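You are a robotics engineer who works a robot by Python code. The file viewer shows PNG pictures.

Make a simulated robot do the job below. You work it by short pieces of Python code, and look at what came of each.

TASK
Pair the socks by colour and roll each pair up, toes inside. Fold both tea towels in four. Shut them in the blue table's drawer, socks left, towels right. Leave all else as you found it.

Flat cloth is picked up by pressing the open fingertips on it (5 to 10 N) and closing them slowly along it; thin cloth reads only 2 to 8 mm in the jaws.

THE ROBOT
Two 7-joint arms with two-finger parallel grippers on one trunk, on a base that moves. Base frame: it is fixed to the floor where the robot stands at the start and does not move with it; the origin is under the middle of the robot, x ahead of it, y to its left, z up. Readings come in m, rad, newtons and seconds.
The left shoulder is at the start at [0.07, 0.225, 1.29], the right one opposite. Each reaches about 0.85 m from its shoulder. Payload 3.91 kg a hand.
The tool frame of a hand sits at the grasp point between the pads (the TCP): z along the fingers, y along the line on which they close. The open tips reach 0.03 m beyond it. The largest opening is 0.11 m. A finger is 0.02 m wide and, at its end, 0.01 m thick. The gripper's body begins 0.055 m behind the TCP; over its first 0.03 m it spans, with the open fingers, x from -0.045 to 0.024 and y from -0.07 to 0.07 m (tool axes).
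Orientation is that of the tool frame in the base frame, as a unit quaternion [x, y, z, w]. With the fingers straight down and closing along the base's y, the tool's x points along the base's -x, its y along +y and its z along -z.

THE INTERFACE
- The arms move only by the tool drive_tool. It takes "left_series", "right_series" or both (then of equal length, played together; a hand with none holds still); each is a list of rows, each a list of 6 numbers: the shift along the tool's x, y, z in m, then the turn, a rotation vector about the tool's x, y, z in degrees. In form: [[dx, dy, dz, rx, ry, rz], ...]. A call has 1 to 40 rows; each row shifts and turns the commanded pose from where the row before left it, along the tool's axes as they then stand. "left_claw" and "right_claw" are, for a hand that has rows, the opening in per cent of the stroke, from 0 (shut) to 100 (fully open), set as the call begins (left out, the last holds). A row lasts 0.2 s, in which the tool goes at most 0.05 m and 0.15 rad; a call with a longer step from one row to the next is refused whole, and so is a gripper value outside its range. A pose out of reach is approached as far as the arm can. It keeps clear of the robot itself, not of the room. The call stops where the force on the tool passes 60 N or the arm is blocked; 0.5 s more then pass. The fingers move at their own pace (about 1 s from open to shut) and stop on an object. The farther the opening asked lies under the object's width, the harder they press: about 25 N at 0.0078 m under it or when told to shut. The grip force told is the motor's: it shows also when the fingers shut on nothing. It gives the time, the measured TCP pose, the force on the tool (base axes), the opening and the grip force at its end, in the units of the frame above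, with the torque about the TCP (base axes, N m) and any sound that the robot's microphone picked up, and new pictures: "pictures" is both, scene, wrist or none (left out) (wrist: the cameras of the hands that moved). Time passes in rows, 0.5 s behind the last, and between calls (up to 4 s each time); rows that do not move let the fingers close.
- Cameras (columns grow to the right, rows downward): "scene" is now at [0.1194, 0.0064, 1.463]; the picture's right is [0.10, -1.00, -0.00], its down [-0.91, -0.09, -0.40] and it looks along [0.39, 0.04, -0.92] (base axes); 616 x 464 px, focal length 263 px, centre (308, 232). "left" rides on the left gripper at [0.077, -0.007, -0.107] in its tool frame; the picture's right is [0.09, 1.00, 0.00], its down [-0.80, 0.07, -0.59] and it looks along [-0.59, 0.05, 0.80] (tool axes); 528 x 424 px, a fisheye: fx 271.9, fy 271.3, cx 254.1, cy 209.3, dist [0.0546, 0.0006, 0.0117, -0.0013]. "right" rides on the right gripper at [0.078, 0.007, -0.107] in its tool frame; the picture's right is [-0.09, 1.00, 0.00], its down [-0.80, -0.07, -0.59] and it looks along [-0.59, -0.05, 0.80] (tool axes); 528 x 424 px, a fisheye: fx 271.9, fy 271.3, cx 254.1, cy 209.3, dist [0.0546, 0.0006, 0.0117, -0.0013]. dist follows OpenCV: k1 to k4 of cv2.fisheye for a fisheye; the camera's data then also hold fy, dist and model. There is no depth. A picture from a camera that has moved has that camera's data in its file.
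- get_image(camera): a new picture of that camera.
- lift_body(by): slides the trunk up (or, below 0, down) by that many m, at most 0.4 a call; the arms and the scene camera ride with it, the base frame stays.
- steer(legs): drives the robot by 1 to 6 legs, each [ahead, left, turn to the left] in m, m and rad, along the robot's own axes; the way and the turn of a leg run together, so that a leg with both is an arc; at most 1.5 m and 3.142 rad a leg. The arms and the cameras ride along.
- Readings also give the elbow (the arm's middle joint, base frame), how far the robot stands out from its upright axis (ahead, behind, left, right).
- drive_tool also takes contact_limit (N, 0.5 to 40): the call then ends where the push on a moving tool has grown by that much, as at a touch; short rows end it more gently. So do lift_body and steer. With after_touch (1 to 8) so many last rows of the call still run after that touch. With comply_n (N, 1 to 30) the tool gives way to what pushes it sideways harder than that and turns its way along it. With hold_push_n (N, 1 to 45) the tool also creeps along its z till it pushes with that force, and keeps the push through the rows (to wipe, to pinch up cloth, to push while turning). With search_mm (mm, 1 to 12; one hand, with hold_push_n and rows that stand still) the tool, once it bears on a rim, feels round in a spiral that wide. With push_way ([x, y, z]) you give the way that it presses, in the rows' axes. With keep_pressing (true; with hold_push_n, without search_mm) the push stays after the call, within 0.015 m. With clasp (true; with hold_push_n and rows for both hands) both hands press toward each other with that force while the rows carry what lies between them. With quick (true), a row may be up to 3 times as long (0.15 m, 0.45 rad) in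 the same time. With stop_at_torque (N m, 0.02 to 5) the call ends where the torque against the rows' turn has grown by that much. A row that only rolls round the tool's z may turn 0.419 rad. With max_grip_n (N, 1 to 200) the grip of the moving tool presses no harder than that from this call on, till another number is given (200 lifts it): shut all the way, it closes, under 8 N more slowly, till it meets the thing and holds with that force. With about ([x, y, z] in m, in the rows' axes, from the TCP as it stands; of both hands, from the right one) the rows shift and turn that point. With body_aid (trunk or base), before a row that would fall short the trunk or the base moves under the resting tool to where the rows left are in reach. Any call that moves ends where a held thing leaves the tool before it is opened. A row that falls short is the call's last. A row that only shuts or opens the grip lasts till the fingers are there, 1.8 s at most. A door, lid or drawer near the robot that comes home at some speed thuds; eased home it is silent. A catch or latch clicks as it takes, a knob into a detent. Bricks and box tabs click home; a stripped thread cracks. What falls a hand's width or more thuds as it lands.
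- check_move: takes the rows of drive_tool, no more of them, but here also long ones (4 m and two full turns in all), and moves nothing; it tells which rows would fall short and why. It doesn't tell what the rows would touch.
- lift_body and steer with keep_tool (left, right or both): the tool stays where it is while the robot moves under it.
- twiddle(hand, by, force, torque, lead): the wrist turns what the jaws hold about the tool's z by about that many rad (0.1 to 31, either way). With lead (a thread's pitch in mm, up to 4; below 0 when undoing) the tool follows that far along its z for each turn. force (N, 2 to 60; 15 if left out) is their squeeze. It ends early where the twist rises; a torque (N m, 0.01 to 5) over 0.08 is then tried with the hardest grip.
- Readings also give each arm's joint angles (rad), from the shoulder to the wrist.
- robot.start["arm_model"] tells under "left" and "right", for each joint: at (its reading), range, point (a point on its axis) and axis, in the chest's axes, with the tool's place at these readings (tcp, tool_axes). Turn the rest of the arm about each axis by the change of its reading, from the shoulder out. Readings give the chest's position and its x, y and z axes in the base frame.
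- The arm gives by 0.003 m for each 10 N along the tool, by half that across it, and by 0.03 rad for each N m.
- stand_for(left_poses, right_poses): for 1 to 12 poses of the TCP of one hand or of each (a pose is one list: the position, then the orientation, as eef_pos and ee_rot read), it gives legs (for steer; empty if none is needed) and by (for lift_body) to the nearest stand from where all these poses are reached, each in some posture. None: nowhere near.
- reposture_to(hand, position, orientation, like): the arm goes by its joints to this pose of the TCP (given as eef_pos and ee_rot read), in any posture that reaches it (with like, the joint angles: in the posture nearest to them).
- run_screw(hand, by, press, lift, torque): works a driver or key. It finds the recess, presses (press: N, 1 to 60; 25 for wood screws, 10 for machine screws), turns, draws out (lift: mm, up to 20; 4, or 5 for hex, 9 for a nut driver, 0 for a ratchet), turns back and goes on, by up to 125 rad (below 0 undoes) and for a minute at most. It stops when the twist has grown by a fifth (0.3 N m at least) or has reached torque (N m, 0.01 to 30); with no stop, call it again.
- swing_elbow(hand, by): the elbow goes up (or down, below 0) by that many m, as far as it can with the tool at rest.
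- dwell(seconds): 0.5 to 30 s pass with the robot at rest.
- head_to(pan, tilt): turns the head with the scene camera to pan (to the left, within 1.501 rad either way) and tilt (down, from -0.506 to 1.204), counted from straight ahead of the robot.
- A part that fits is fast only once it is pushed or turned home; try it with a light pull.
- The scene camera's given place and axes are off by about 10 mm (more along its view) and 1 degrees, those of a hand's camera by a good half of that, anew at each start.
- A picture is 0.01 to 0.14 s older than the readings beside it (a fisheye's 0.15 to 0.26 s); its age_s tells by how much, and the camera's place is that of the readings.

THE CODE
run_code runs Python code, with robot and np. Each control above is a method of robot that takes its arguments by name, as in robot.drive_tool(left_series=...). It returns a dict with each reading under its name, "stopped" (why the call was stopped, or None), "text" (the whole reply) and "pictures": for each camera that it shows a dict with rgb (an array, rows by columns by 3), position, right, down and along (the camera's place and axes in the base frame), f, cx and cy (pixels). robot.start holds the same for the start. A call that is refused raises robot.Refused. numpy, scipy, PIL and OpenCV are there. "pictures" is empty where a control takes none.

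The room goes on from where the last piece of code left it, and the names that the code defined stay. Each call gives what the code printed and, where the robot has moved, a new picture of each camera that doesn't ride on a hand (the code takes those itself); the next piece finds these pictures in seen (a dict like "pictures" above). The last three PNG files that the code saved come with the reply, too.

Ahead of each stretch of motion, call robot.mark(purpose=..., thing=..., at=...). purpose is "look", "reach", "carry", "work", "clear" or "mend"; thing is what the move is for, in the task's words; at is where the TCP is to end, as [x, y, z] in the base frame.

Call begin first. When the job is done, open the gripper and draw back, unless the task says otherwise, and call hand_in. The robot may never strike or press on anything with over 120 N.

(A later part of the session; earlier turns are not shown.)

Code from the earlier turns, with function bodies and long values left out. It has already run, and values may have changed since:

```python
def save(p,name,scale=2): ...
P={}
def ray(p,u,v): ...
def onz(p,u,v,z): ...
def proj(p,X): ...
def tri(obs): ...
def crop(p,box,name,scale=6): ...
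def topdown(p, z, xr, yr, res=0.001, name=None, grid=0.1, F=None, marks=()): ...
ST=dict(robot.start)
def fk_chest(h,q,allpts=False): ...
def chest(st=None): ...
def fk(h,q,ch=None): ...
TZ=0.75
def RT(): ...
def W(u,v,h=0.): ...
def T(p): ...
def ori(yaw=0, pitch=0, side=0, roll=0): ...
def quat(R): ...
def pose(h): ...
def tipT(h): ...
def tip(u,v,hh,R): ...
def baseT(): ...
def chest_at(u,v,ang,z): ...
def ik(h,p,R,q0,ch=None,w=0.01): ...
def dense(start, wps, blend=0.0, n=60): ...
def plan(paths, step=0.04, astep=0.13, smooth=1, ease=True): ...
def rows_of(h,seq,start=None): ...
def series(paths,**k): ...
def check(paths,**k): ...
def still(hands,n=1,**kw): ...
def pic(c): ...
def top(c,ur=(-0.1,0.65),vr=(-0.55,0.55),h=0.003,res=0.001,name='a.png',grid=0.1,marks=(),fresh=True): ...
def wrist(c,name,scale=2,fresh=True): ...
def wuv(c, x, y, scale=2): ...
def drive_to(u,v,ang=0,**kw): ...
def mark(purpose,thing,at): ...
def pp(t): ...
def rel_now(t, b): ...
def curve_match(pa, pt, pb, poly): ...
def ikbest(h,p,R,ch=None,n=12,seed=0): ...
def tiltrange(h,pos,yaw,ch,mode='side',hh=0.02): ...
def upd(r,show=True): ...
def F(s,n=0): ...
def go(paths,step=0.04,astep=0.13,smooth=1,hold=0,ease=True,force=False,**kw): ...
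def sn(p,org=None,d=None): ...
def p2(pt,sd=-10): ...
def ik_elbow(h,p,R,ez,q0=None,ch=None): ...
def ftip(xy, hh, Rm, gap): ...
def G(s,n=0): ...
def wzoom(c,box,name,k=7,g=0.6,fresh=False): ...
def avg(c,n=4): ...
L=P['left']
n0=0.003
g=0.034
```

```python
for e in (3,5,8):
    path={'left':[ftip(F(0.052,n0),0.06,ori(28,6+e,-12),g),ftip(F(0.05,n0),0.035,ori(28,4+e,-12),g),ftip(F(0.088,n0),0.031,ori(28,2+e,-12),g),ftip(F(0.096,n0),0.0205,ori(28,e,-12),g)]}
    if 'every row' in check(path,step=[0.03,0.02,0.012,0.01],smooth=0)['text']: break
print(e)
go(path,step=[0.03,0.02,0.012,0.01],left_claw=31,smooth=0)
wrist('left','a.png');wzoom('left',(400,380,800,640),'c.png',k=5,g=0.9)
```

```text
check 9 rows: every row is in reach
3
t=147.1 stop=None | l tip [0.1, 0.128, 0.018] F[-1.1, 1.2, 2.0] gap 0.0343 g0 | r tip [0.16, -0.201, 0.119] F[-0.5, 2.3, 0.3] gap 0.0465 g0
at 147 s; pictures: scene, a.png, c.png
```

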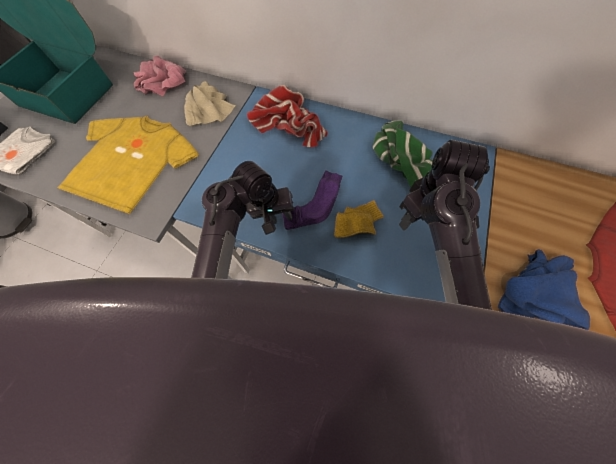

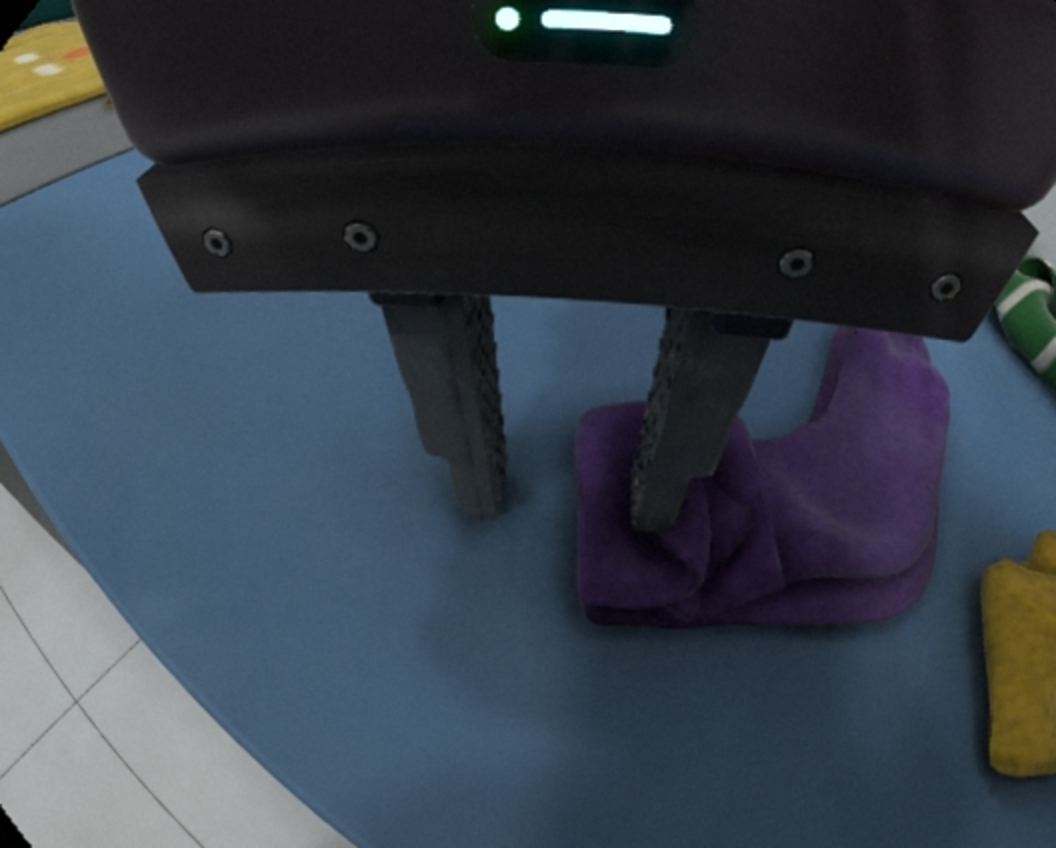

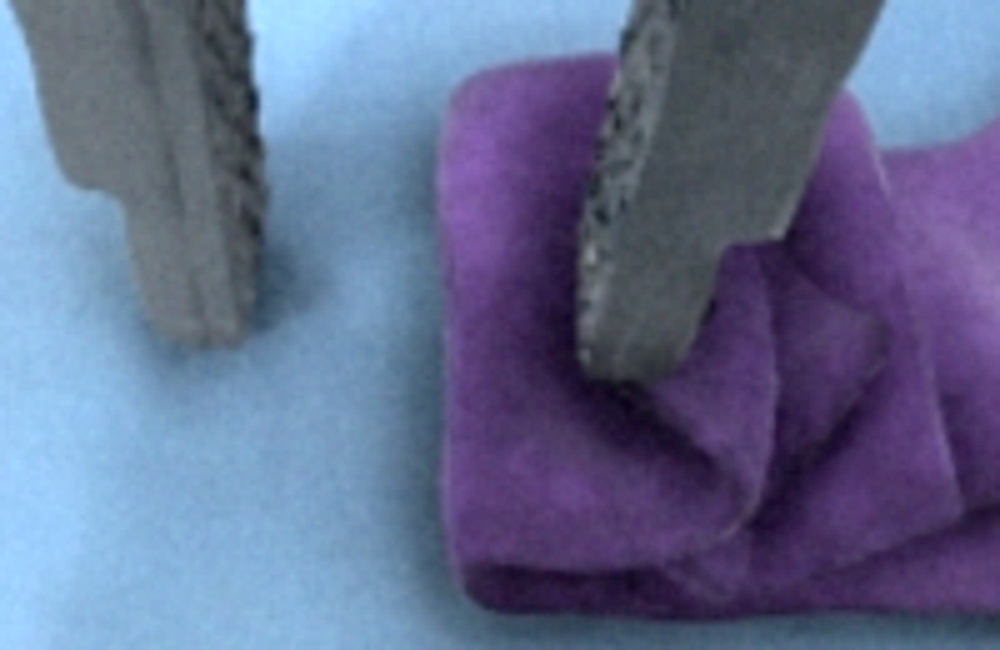

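```python
go({'left':[ftip(F(0.099,n0),0.0175,ori(28,2,-4),0.02)]},left_claw=18,step=0.008)
go({'left':[ftip(F(0.099,n0),0.0165,ori(28,1,6),0.009)]},left_claw=0,max_grip_n=14,step=0.008,hold=3)
wzoom('left',(400,380,800,640),'a.png',k=5,g=0.9,fresh=True)
mark('work','purple socks',tip(*F(0.15,n0),0.034,ori(28,0,37))[0])
go({'left':[tip(*F(0.106,n0),0.05,ori(28,0,20)),tip(*F(0.130,n0),0.056,ori(28,0,33)),tip(*F(0.150,n0),0.037,ori(28,0,37))]},step=0.018)
wrist('left','b.png');wzoom('left',(400,380,800,640),'c.png',k=5,g=0.9)
```

```text
t=148.0 stop=None | l tip [0.105, 0.119, 0.018] F[-0.7, 3.1, 4.5] gap 0.0200 g0 | r tip [0.16, -0.201, 0.119] F[-0.8, 2.6, 0.7] gap 0.0465 g0
t=149.3 stop=None | l tip [0.107, 0.114, 0.016] F[0.1, 2.7, 4.3] gap 0.0000 g19 | r tip [0.16, -0.201, 0.119] F[-1.4, 1.9, 0.9] gap 0.0465 g0
    {'left_mean force': [-0.9, 2.73, 6.39], 'right_mean force': [-1.9, 1.18, 0.82]}
t=152.6 stop=None | l tip [0.133, 0.065, 0.036] F[0.4, 3.5, -0.8] gap 0.0000 g20 | r tip [0.16, -0.202, 0.119] F[-1.5, 1.7, 1.2] gap 0.0465 g0
at 153 s; pictures: scene, a.png, b.png, c.png
```

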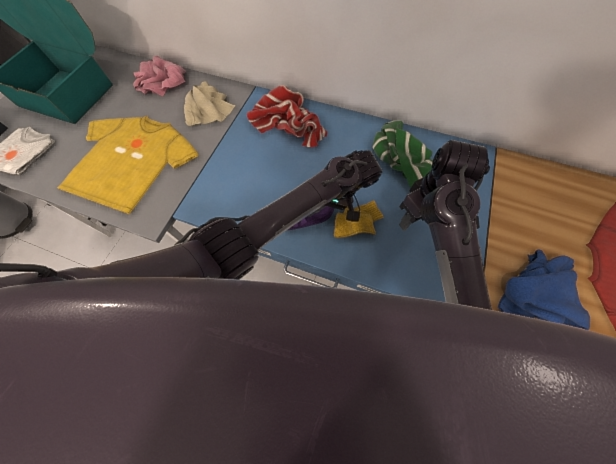

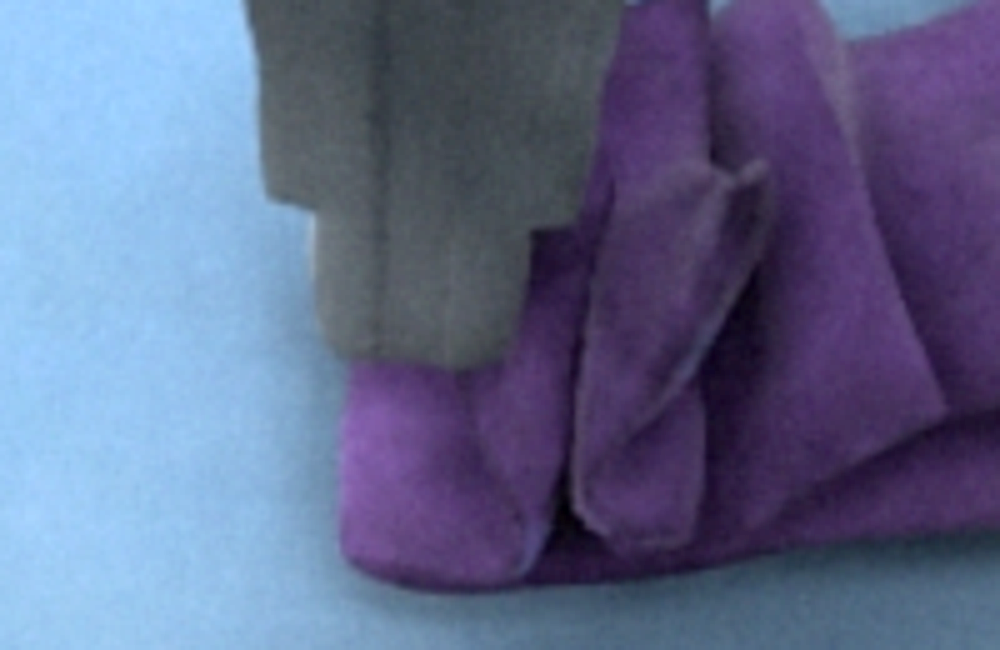

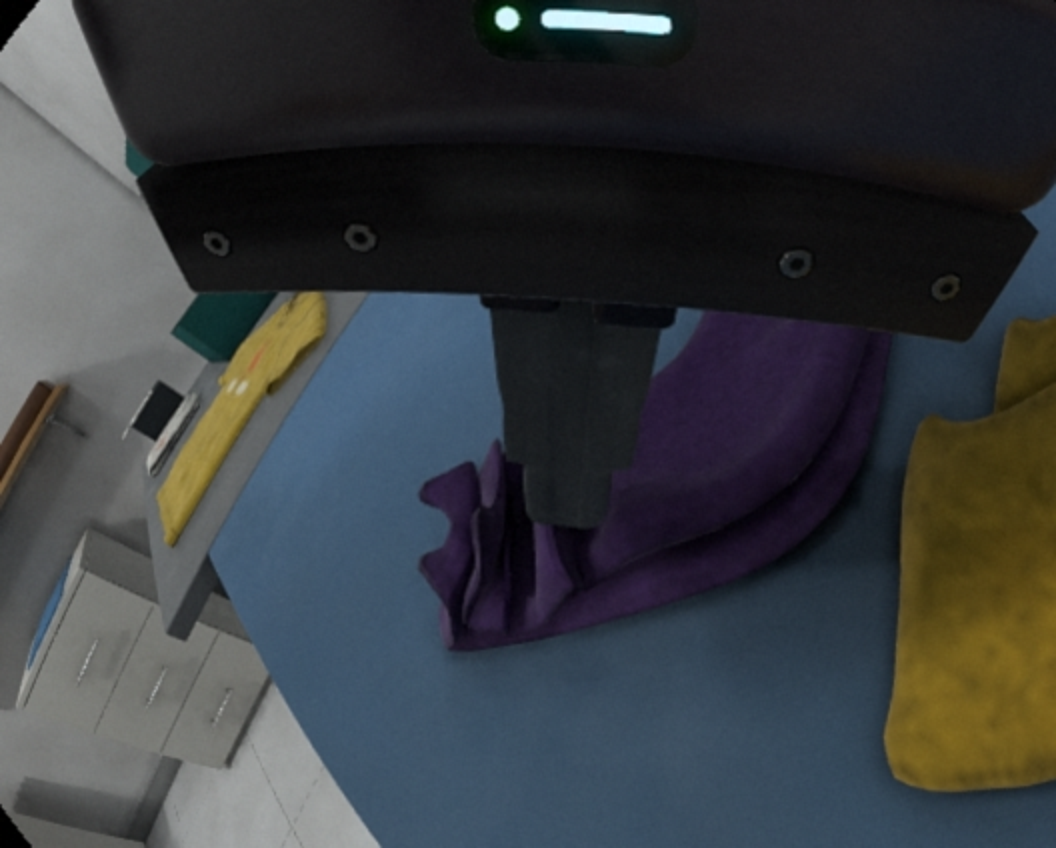

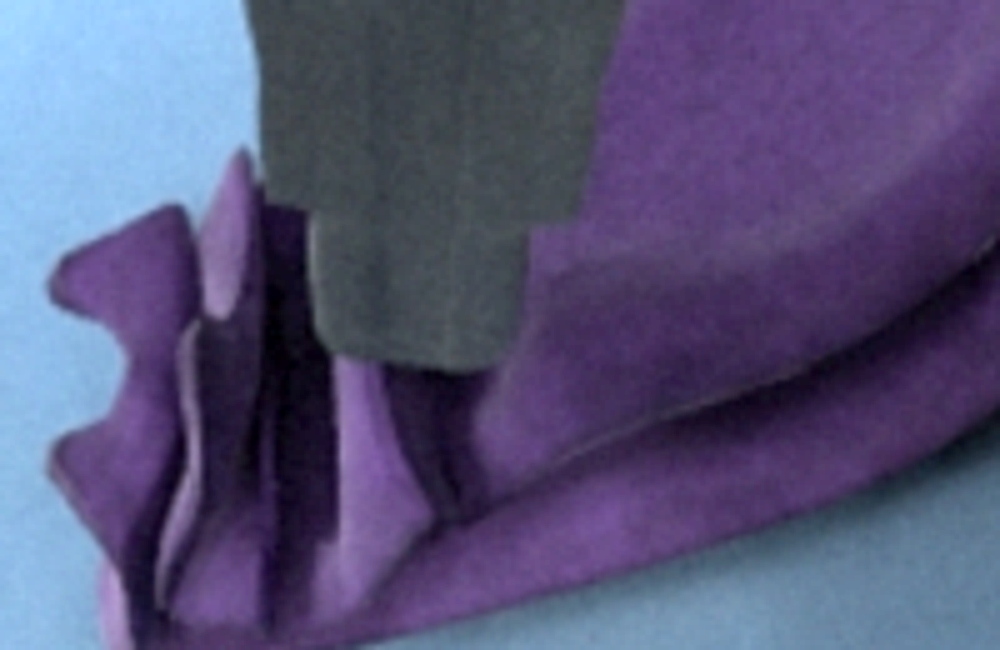

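```python
Rr=ori(28,2,0)
mark('mend','purple socks',ftip(F(0.164,n0),0.015,Rr,0.11)[0])
go({'left':[tip(*F(0.166,n0),0.045,ori(28,1,15)),tip(*F(0.164,n0),0.0155,Rr)]},step=0.02)
go({'left':[ftip(F(0.164,n0),0.0152,Rr,0.055)]},left_claw=50,max_grip_n=200,step=0.011,ease=False)
go({'left':[ftip(F(0.164,n0),0.0145,Rr,0.11)]},left_claw=100,step=0.011,ease=False)
wrist('left','b.png');wzoom('left',(250,380,900,660),'c.png',k=4,g=0.9)
```

```text
t=154.2 stop=None | l tip [0.139, 0.053, 0.015] F[0.4, 3.0, -0.2] gap 0.0000 g20 | r tip [0.16, -0.201, 0.119] F[-1.0, 1.5, 1.4] gap 0.0465 g0
t=155.5 stop=None | l tip [0.127, 0.077, 0.015] F[-0.8, 2.3, 1.1] gap 0.0546 g0 | r tip [0.16, -0.202, 0.119] F[-0.6, 1.5, 2.2] gap 0.0465 g0
t=157.1 stop=None | l tip [0.114, 0.101, 0.015] F[-1.2, 2.1, 1.2] gap 0.1097 g0 | r tip [0.16, -0.202, 0.119] F[-0.5, 1.5, 2.3] gap 0.0465 g0
at 158 s; pictures: scene, b.png, c.png
```

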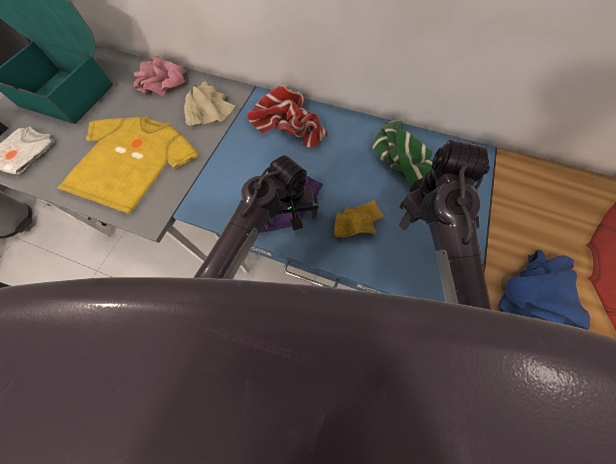

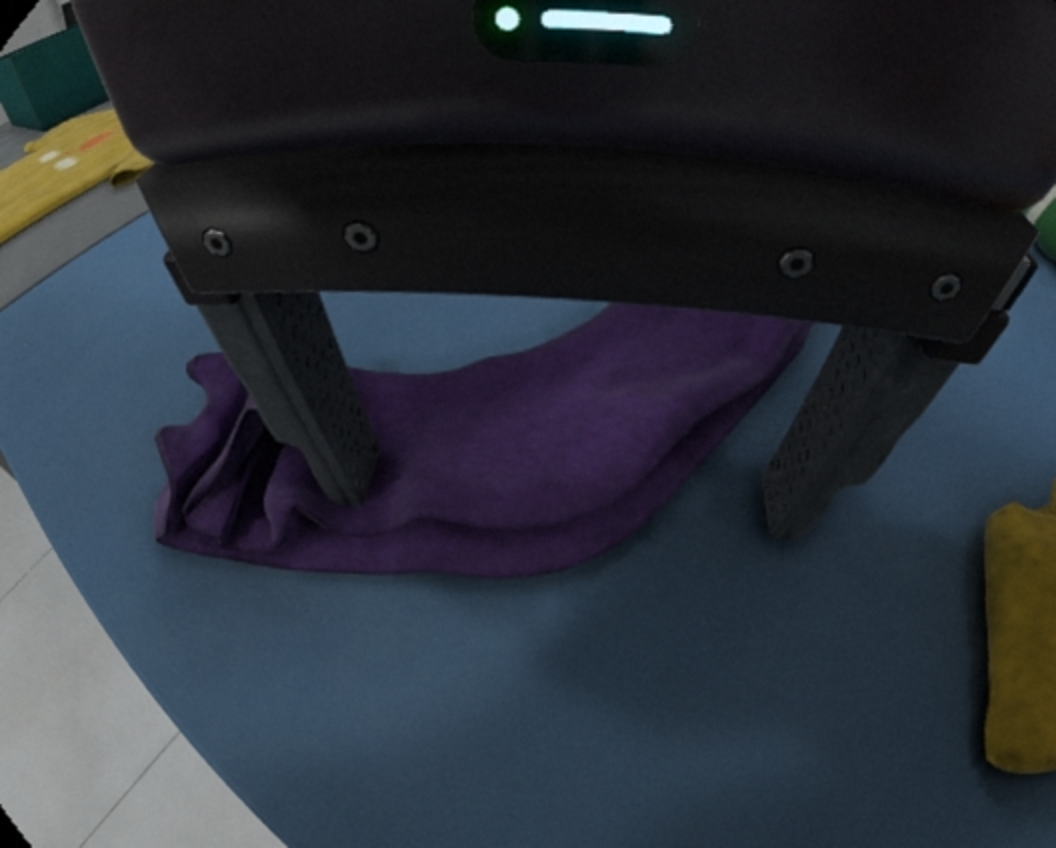

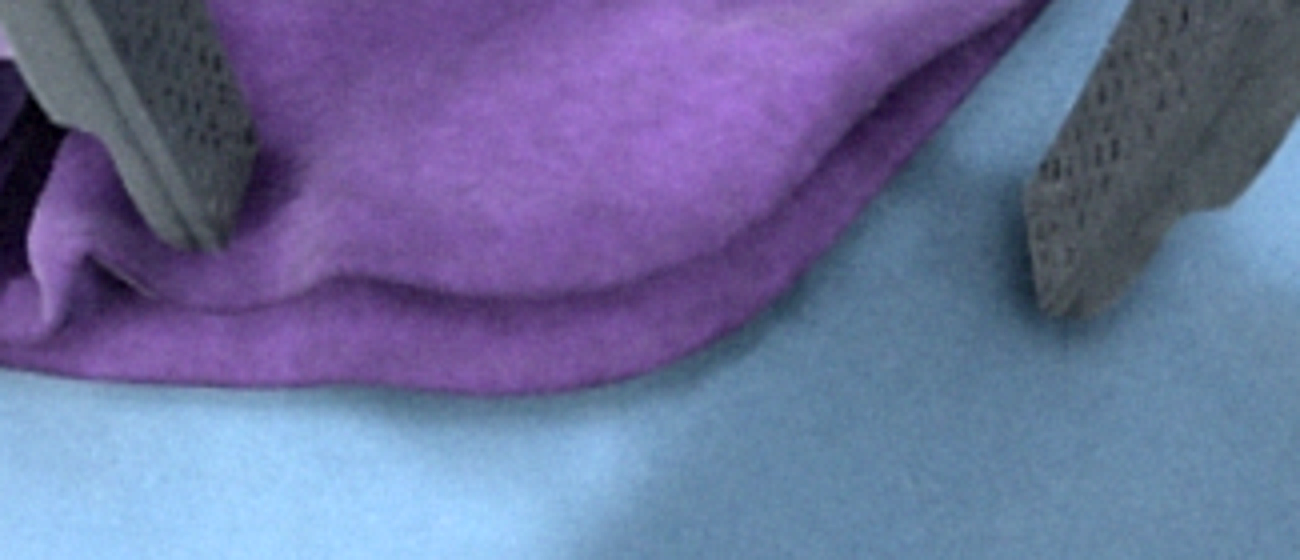

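```python
mark('mend','purple socks',tip(*F(0.01,n0),0.075,ori(28,10,0))[0])
l0=tipT('left')
for e in (6,10,14):
    path={'left':[tip(*l0[:2],0.05,ori(28,e*0.7,0)),tip(*F(0.02,n0),0.08,ori(28,e,0))],'right':[tip(0.17,-0.15,0.12,ori(65,5)),tip(0.17,0.03,0.10,ori(105,20))]}
    if 'every row' in check(path)['text']: break
go(path,left_claw=36,right_claw=0)
avg('left',3);wrist('left','b.png',fresh=False);wrist('right','c.png')
top('scene',(0,0.4),(-0.2,0.4),res=0.0006,name='a.png',h=0.02,grid=0.05)
```

```text
check 10 rows: right hand would fall short: row 8, 10 (row 8: the arm would meet the robot's body; short by 0.027 m and 0.122 rad; another posture of the arm reaches the last pose; with body_aid the robot looks for a place from which the rows are in reach)
check 10 rows: right hand would fall short: row 8, 10 (row 8: the arm would meet the robot's body; short by 0.027 m and 0.122 rad; another posture of the arm reaches the last pose; with body_aid the robot looks for a place from which the rows are in reach)
check 10 rows: right hand would fall short: row 8, 10 (row 8: the arm would meet the robot's body; short by 0.027 m and 0.122 rad; another posture of the arm reaches the last pose; with body_aid the robot looks for a place from which the rows are in reach)
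Traceback (most recent call last):
  File "code63", line 7, in <module>
    go(path,left_claw=36,right_claw=0)
    ~~^^^^^^^^^^^^^^^^^^^^^^^^^^^^^^^^
  File "code22", line 7, in go
    if 'every row' not in r['text']: raise RuntimeError('not moved: '+r['text'])
                                     ^^^^^^^^^^^^^^^^^^^^^^^^^^^^^^^^^^^^^^^^^^^
RuntimeError: not moved: right hand would fall short: row 8, 10 (row 8: the arm would meet the robot's body; short by 0.027 m and 0.122 rad; another posture of the arm reaches the last pose; with body_aid the robot looks for a place from which the rows are in reach)
at 158 s; pictures: scene
```

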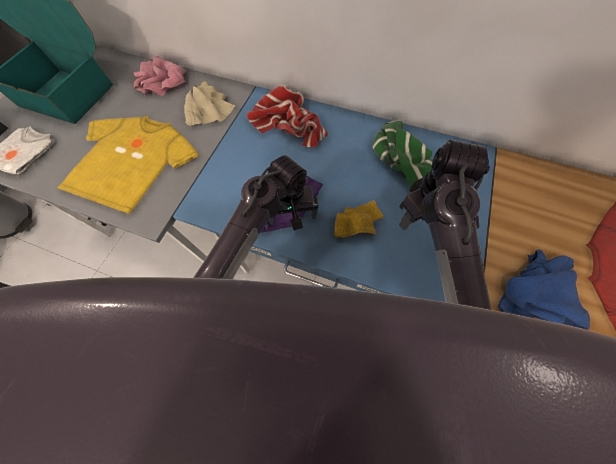

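```python
print(ST['right_joint angles'])
Lp=[tip(*l0[:2],0.05,ori(28,5,0)),tip(*F(0.02,n0),0.08,ori(28,8,0)),tip(*F(0.02,n0),0.08,ori(28,8,0))]
for yaw,pt,sd in [(105,20,0),(90,25,0),(70,20,15),(50,10,25),(30,5,30)]:
    print(yaw,pt,sd,end=' ')
    check({'left':Lp,'right':[tip(0.17,-0.15,0.12,ori((48+yaw)/2,pt/3,sd/3)),tip(0.16,0.03,0.09,ori(yaw,pt,sd)),tip(0.135,0.10,0.014,ori(yaw,pt,sd))]})
```

```text
[-0.005, 0.134, -0.178, 1.932, 0.389, -1.93, -0.773]
105 20 0 check 12 rows: right hand would fall short: row 8, 9, 10, 11, 12 (row 8: the arm would meet the robot's body; short by 0.04 m and 0.122 rad; the last pose is in reach with the trunk moved by -0.3 m; with body_aid the robot looks for a place from which the rows are in reach)
90 25 0 check 12 rows: right hand would fall short: row 7, 8, 9, 10, 11, 12 (row 7: the arm would meet the robot's body; short by 0.035 m and 0.087 rad; another posture of the arm reaches the last pose; with body_aid the robot looks for a place from which the rows are in reach)
70 20 15 check 10 rows: right hand would fall short: row 5, 6, 7, 8, 9, 10 (row 5: the arm would meet the robot's body; short by 0.01 m and 0.017 rad; another posture of the arm reaches the last pose; with body_aid the robot looks for a place from which the rows are in reach)
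50 10 25 check 10 rows: right hand would fall short: row 5, 6, 7, 8, 9, 10 (row 5: the arm would meet the robot's body; short by 0.012 m and 0.017 rad; another posture of the arm reaches the last pose; with body_aid the robot looks for a place from which the rows are in reach)
30 5 30 check 10 rows: right hand would fall short: row 2, 3, 6, 7, 8, 9, 10 (row 2: the arm would meet the robot's body; short by 0.017 m and 0.087 rad; another posture of the arm reaches the last pose; with body_aid the robot looks for a place from which the rows are in reach)
at 158 s; pictures: scene
```

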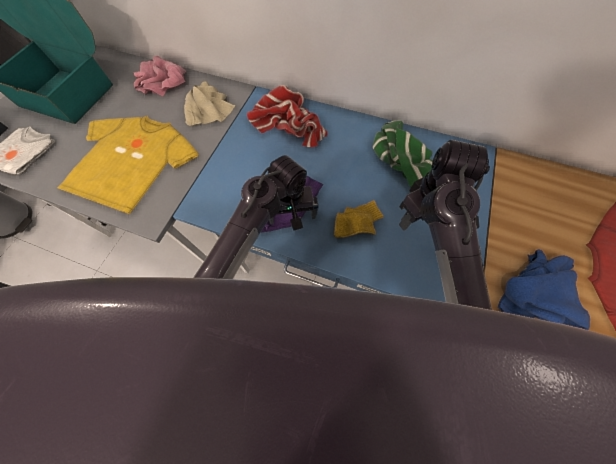

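```python
mark('mend','purple socks',Lp[1][0])
go({'left':Lp[:2]},left_claw=36)
avg('left',3);wrist('left','b.png',fresh=False);wzoom('left',(350,420,800,720),'c.png',k=5,g=0.9)
top('scene',(0,0.4),(-0.2,0.4),res=0.0006,name='a.png',h=0.02,grid=0.05)
```

```text
t=159.8 stop=None | l tip [0.073, 0.179, 0.079] F[0.1, 1.4, 2.0] gap 0.0403 g0 | r tip [0.16, -0.201, 0.119] F[-0.5, 1.5, 2.3] gap 0.0465 g0
at 160 s; pictures: scene, b.png, c.png, a.png
```

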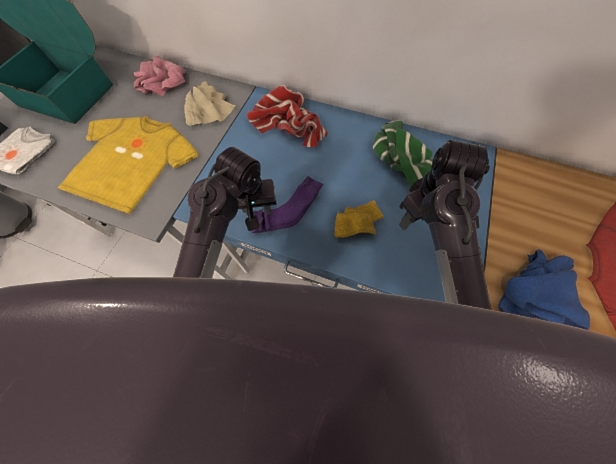

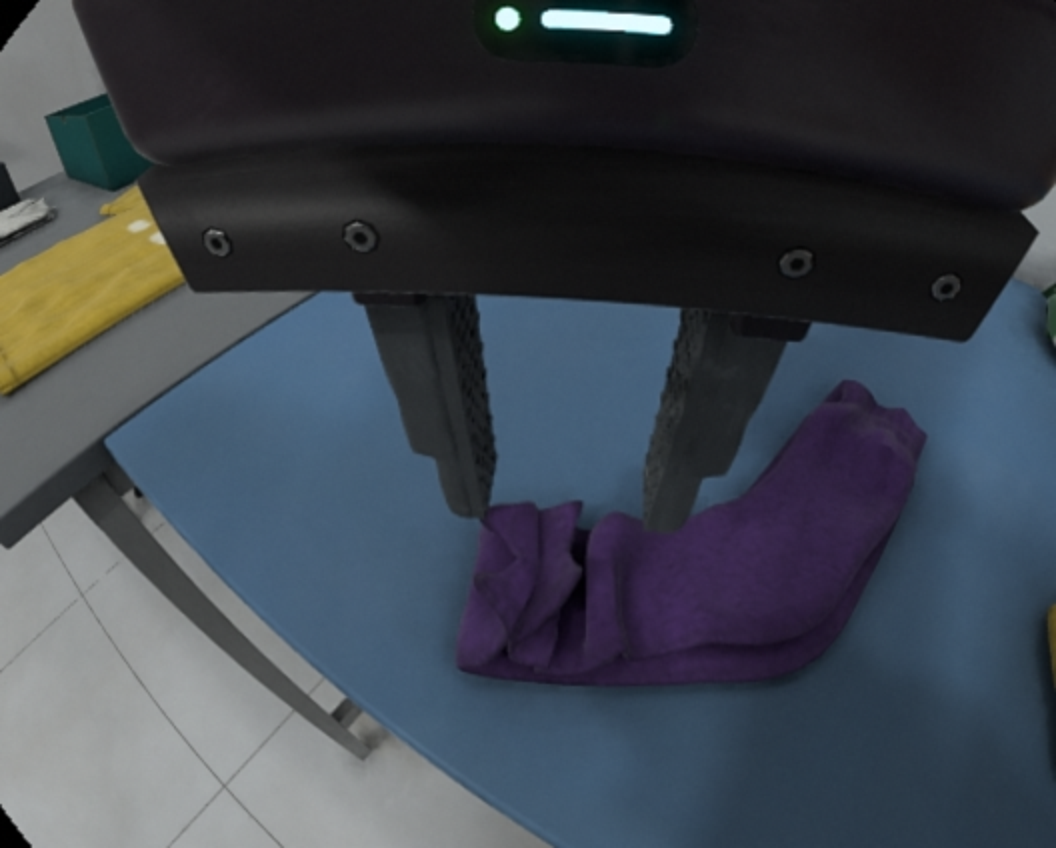

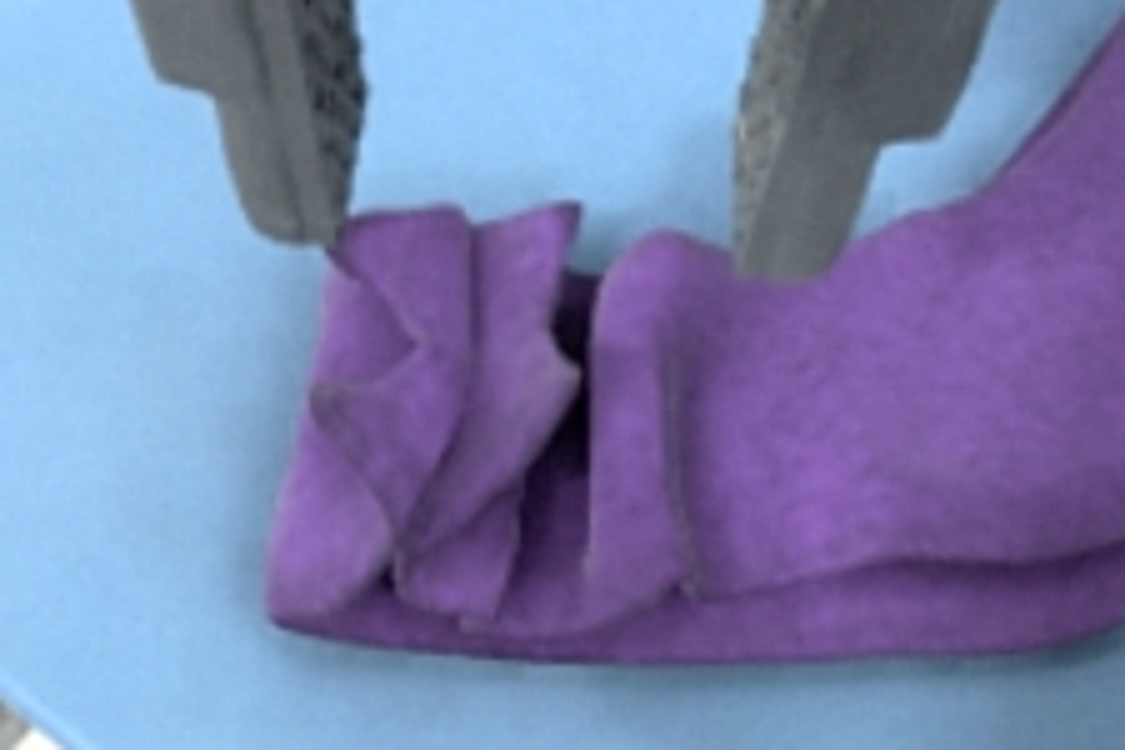

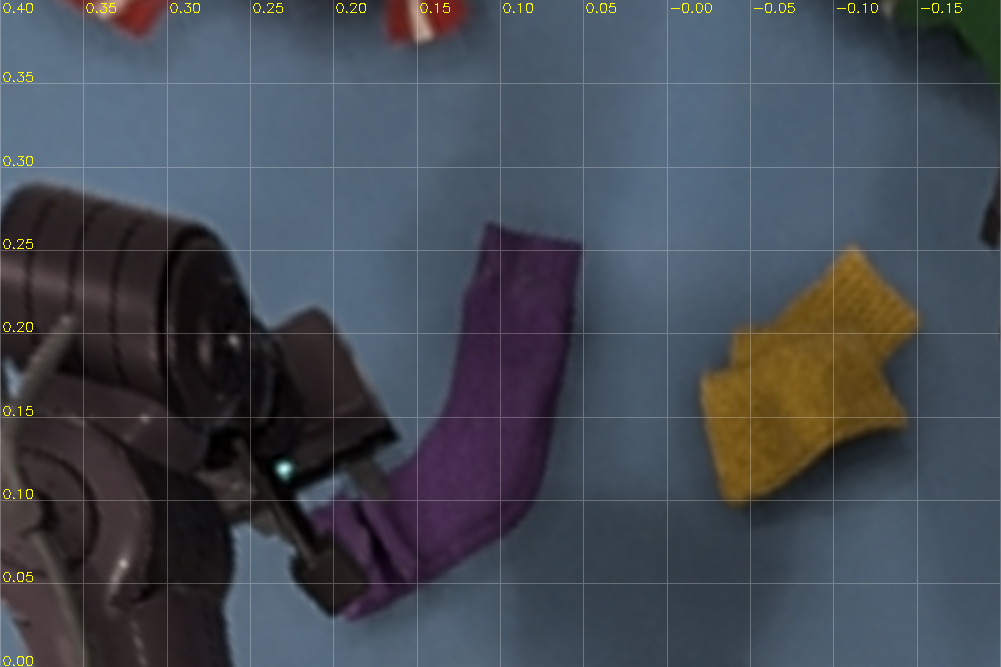

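```python
L=P['left']; pts={}
for nm,a,h in [('fold near',(459,660),0.016),('fold far',(486,530),0.02),('hook front',(535,570),0.033),('inner tip',(580,570),0.04),('pleat rear',(588,600),0.03),('pleat front',(622,600),0.035),('near edge1',(560,683),0.012),('near edge2',(760,680),0.012),('heel',(815,662),0.012),('far edge',(640,520),0.028),('inner corner',(740,497),0.028)]:
    X=T(onz(L,*wuv('left',*a),TZ+h)); pts[nm]=X[:2]; print(nm,X,sn(X))
```

```text
fold near [0.0334 0.1879 0.016 ] [-0.0054 -0.0273]
fold far [0.0822 0.2117 0.02  ] [-0.0035  0.0269]
hook front [0.0719 0.181  0.033 ] [0.0188 0.0035]
inner tip [0.0771 0.166  0.04  ] [0.0345 0.001 ]
pleat rear [0.0734 0.1597 0.03  ] [ 0.0384 -0.0053]
pleat front [0.0773 0.1489 0.035 ] [ 0.0498 -0.0069]
near edge1 [0.0475 0.1541 0.012 ] [ 0.0311 -0.0307]
near edge2 [0.0858 0.0906 0.012 ] [ 0.1052 -0.0267]
heel [0.1032 0.0729 0.012 ] [ 0.129  -0.0198]
far edge [0.1156 0.1603 0.028 ] [0.0577 0.0323]
inner corner [0.1491 0.1289 0.028 ] [0.1011 0.0471]
at 160 s; pictures: none, as the robot has not moved
```

```python
n0=0.001; g=0.046
mark('work','purple socks',ftip(F(0.034,n0),0.02,ori(29,5,-7),g)[0])
def tryg(mk,opts,**kw):
    ck={k:v for k,v in kw.items() if k in('step','astep','smooth','ease')}
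    for o in opts:
        path=mk(o); r=robot.check_move(**series(path,**ck))
        if 'every row' in r['text']:
            print('option',o); return go(path,**kw),o
    raise RuntimeError('not moved: '+r['text'])
_,e=tryg(lambda e:{'left':[ftip(F(0.034,n0),0.05,ori(29,e+2,-7),g),ftip(F(0.034,n0),0.019,ori(29,e,-7),g)]},(3,5,7,9,12),step=0.018,left_claw=42)
wrist('left','a.png')
go({'left':[ftip(F(0.034,n0),0.0165,ori(29,e,-3),0.026)]},left_claw=24,step=0.008)
go({'left':[ftip(F(0.034,n0),0.0155,ori(29,e,4),0.01)]},left_claw=0,max_grip_n=14,step=0.008,hold=3)
wrist('left','b.png');wzoom('left',(400,380,800,640),'c.png',k=5,g=0.9)
```

```text
option 3
t=161.2 stop=None | l tip [0.066, 0.187, 0.016] F[-2.3, 4.1, 2.4] gap 0.0463 g0 | r tip [0.16, -0.201, 0.119] F[-0.4, 1.4, 2.3] gap 0.0465 g0
t=162.3 stop=None | l tip [0.071, 0.178, 0.017] F[-0.9, 2.5, -0.1] gap 0.0263 g0 | r tip [0.16, -0.201, 0.119] F[-0.5, 1.5, 2.3] gap 0.0465 g0
t=164.0 stop=None | l tip [0.075, 0.171, 0.016] F[-0.9, 1.8, 3.4] gap 0.0070 g14 | r tip [0.16, -0.201, 0.119] F[-0.7, 1.3, 1.8] gap 0.0465 g0
    {'left_mean force': [-1.67, 1.38, 2.95], 'right_mean force': [-1.1, 0.95, 1.81]}
at 164 s; pictures: scene, a.png, b.png, c.png
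```

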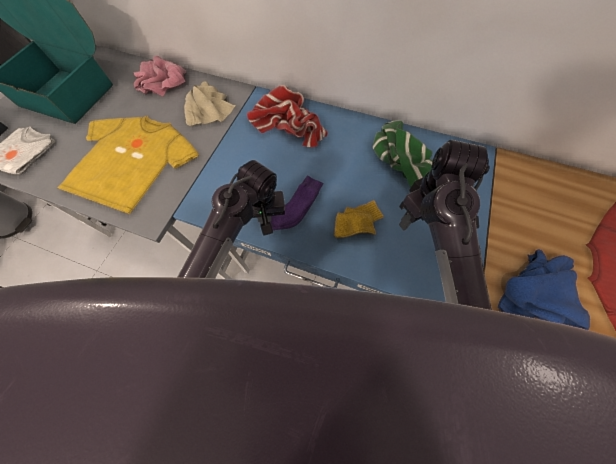

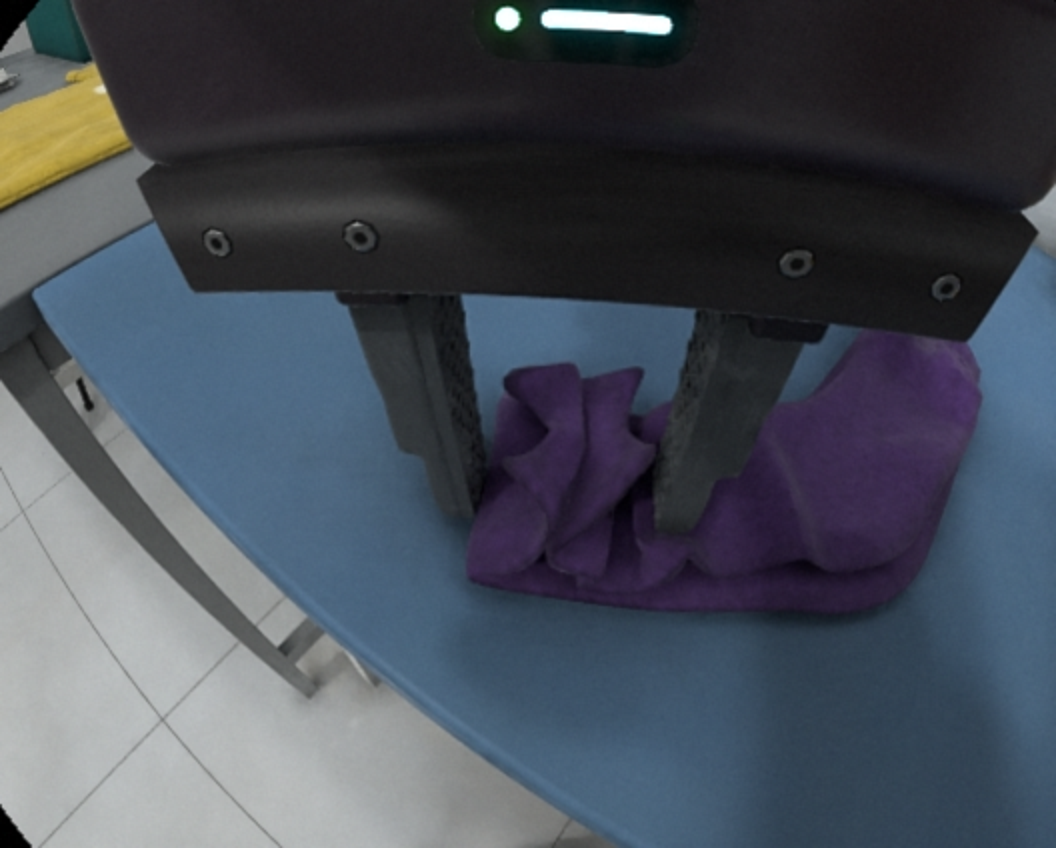

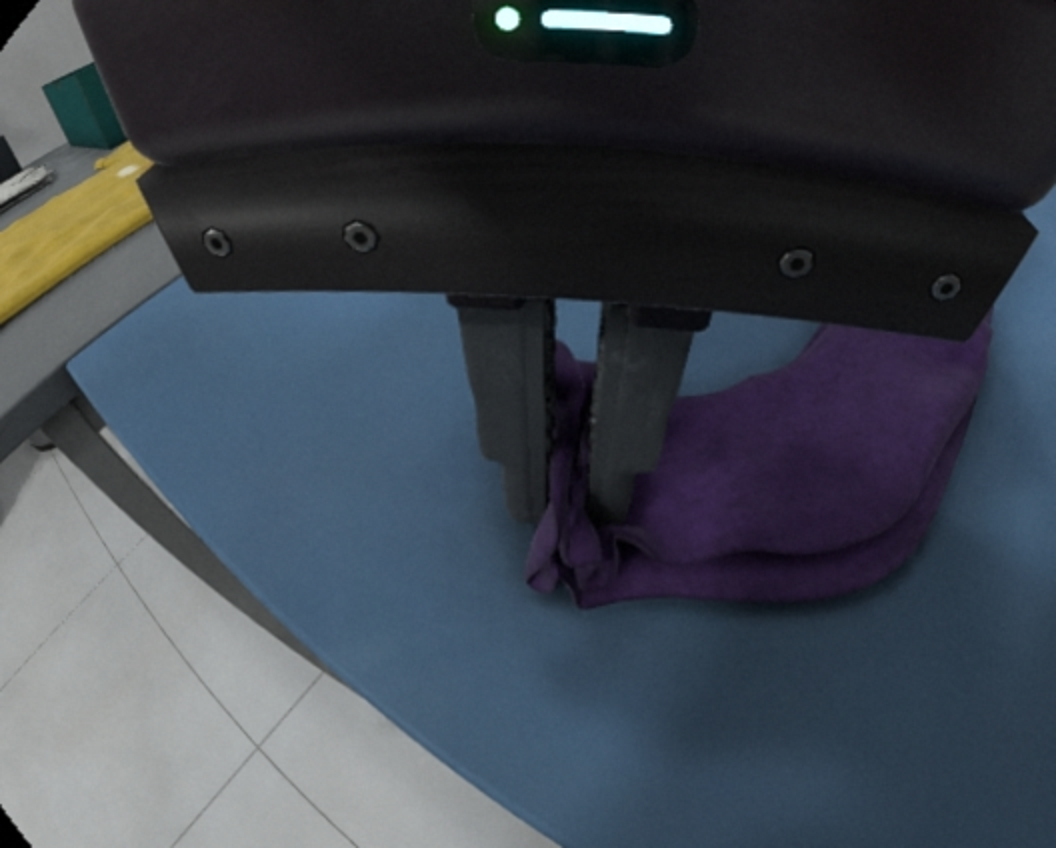

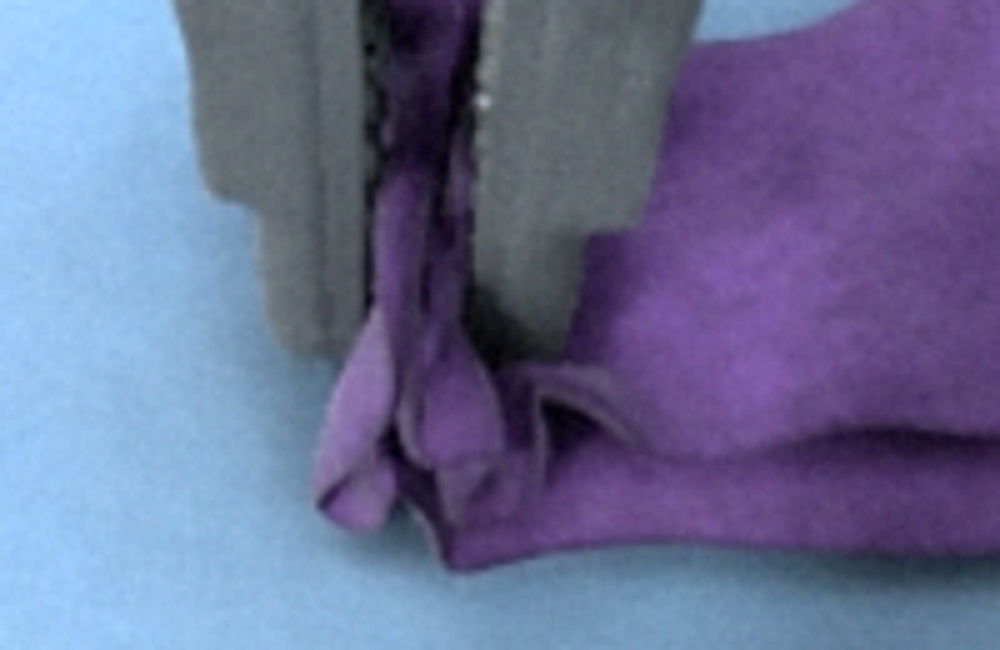

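```python
mark('mend','purple socks',tip(*F(0.029,n0),0.06,ori(29,6,0))[0])
still(['left'],1,left_claw=18,max_grip_n=200)
tryg(lambda e:{'left':[tip(*F(0.029,n0),0.036,ori(29,e,2))]},(4,6,9),step=0.012)
avg('left',3);wrist('left','b.png',fresh=False);wzoom('left',(400,380,800,680),'c.png',k=5,g=0.9)
```

```text
t=164.5 stop=None | l tip [0.074, 0.171, 0.016] F[-1.5, 2.6, 4.3] gap 0.0198 g0 | r tip [0.159, -0.201, 0.12] F[-0.7, 1.3, 1.8] gap 0.0465 g0
    {'left_mean force': [-1.85, 1.8, 3.8], 'right_mean force': [-1.09, 0.94, 1.82]}
option 4
t=165.6 stop=None | l tip [0.074, 0.17, 0.035] F[-1.4, 1.7, -0.1] gap 0.0200 g0 | r tip [0.16, -0.201, 0.12] F[-0.5, 0.4, 0.6] gap 0.0465 g0
at 166 s; pictures: scene, b.png, c.png
```

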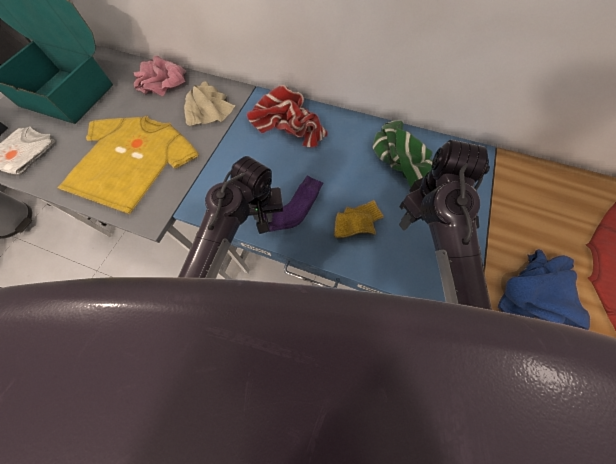

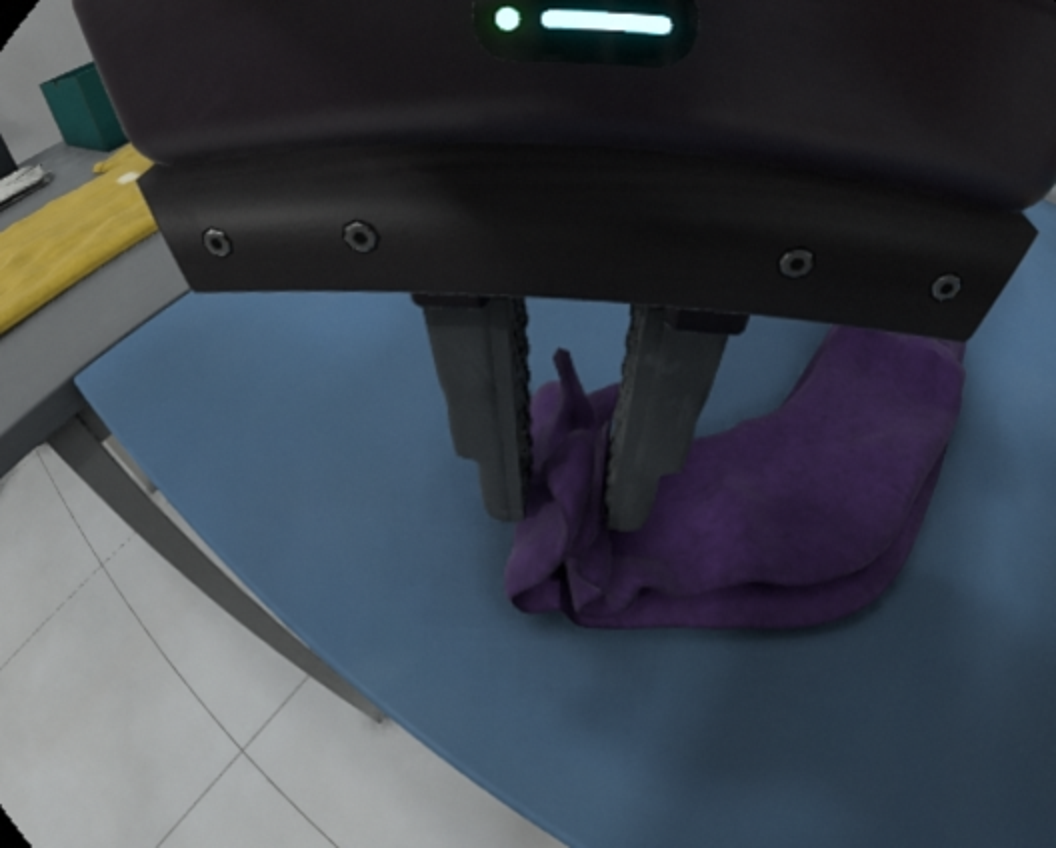

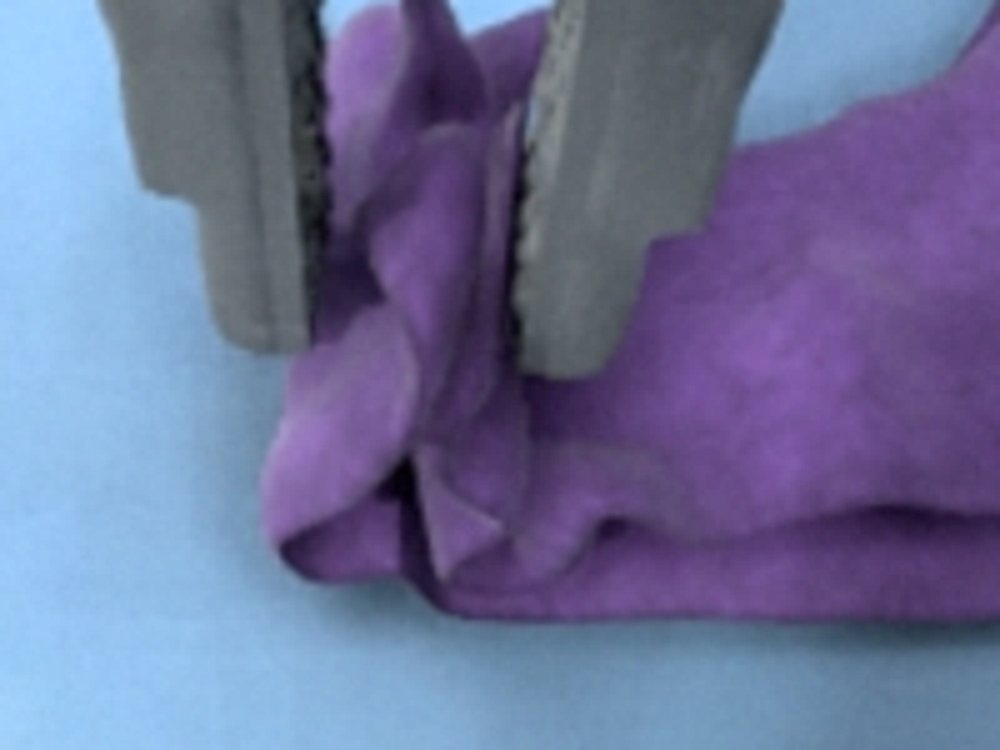

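```python
still(['left'],3,left_claw=0,max_grip_n=20)
mark('mend','purple socks',tip(*F(0.04,n0),0.105,ori(29,6,0))[0])
tryg(lambda e:{'left':[tip(*F(0.04,n0),0.105,ori(29,e,2))]},(6,9,12,15),step=0.02)
avg('left',3);wrist('left','b.png',fresh=False);wzoom('left',(400,380,800,740),'c.png',k=5,g=0.9)
crop(pic('scene'),(240,160,340,245),'a.png',10)
```

```text
t=167.3 stop=None | l tip [0.074, 0.171, 0.035] F[-0.8, 1.0, 0.5] gap 0.0044 g23 | r tip [0.16, -0.201, 0.119] F[-0.5, 0.3, 0.5] gap 0.0465 g0
    {'left_mean force': [-1.37, 0.96, 0.24], 'right_mean force': [-0.63, 0.18, 0.56]}
option 6
t=168.9 stop=None | l tip [0.079, 0.161, 0.105] F[-1.1, 2.7, -0.6] gap 0.0044 g23 | r tip [0.16, -0.201, 0.119] F[-0.5, 0.4, 0.6] gap 0.0465 g0
at 169 s; pictures: scene, b.png, c.png, a.png
```

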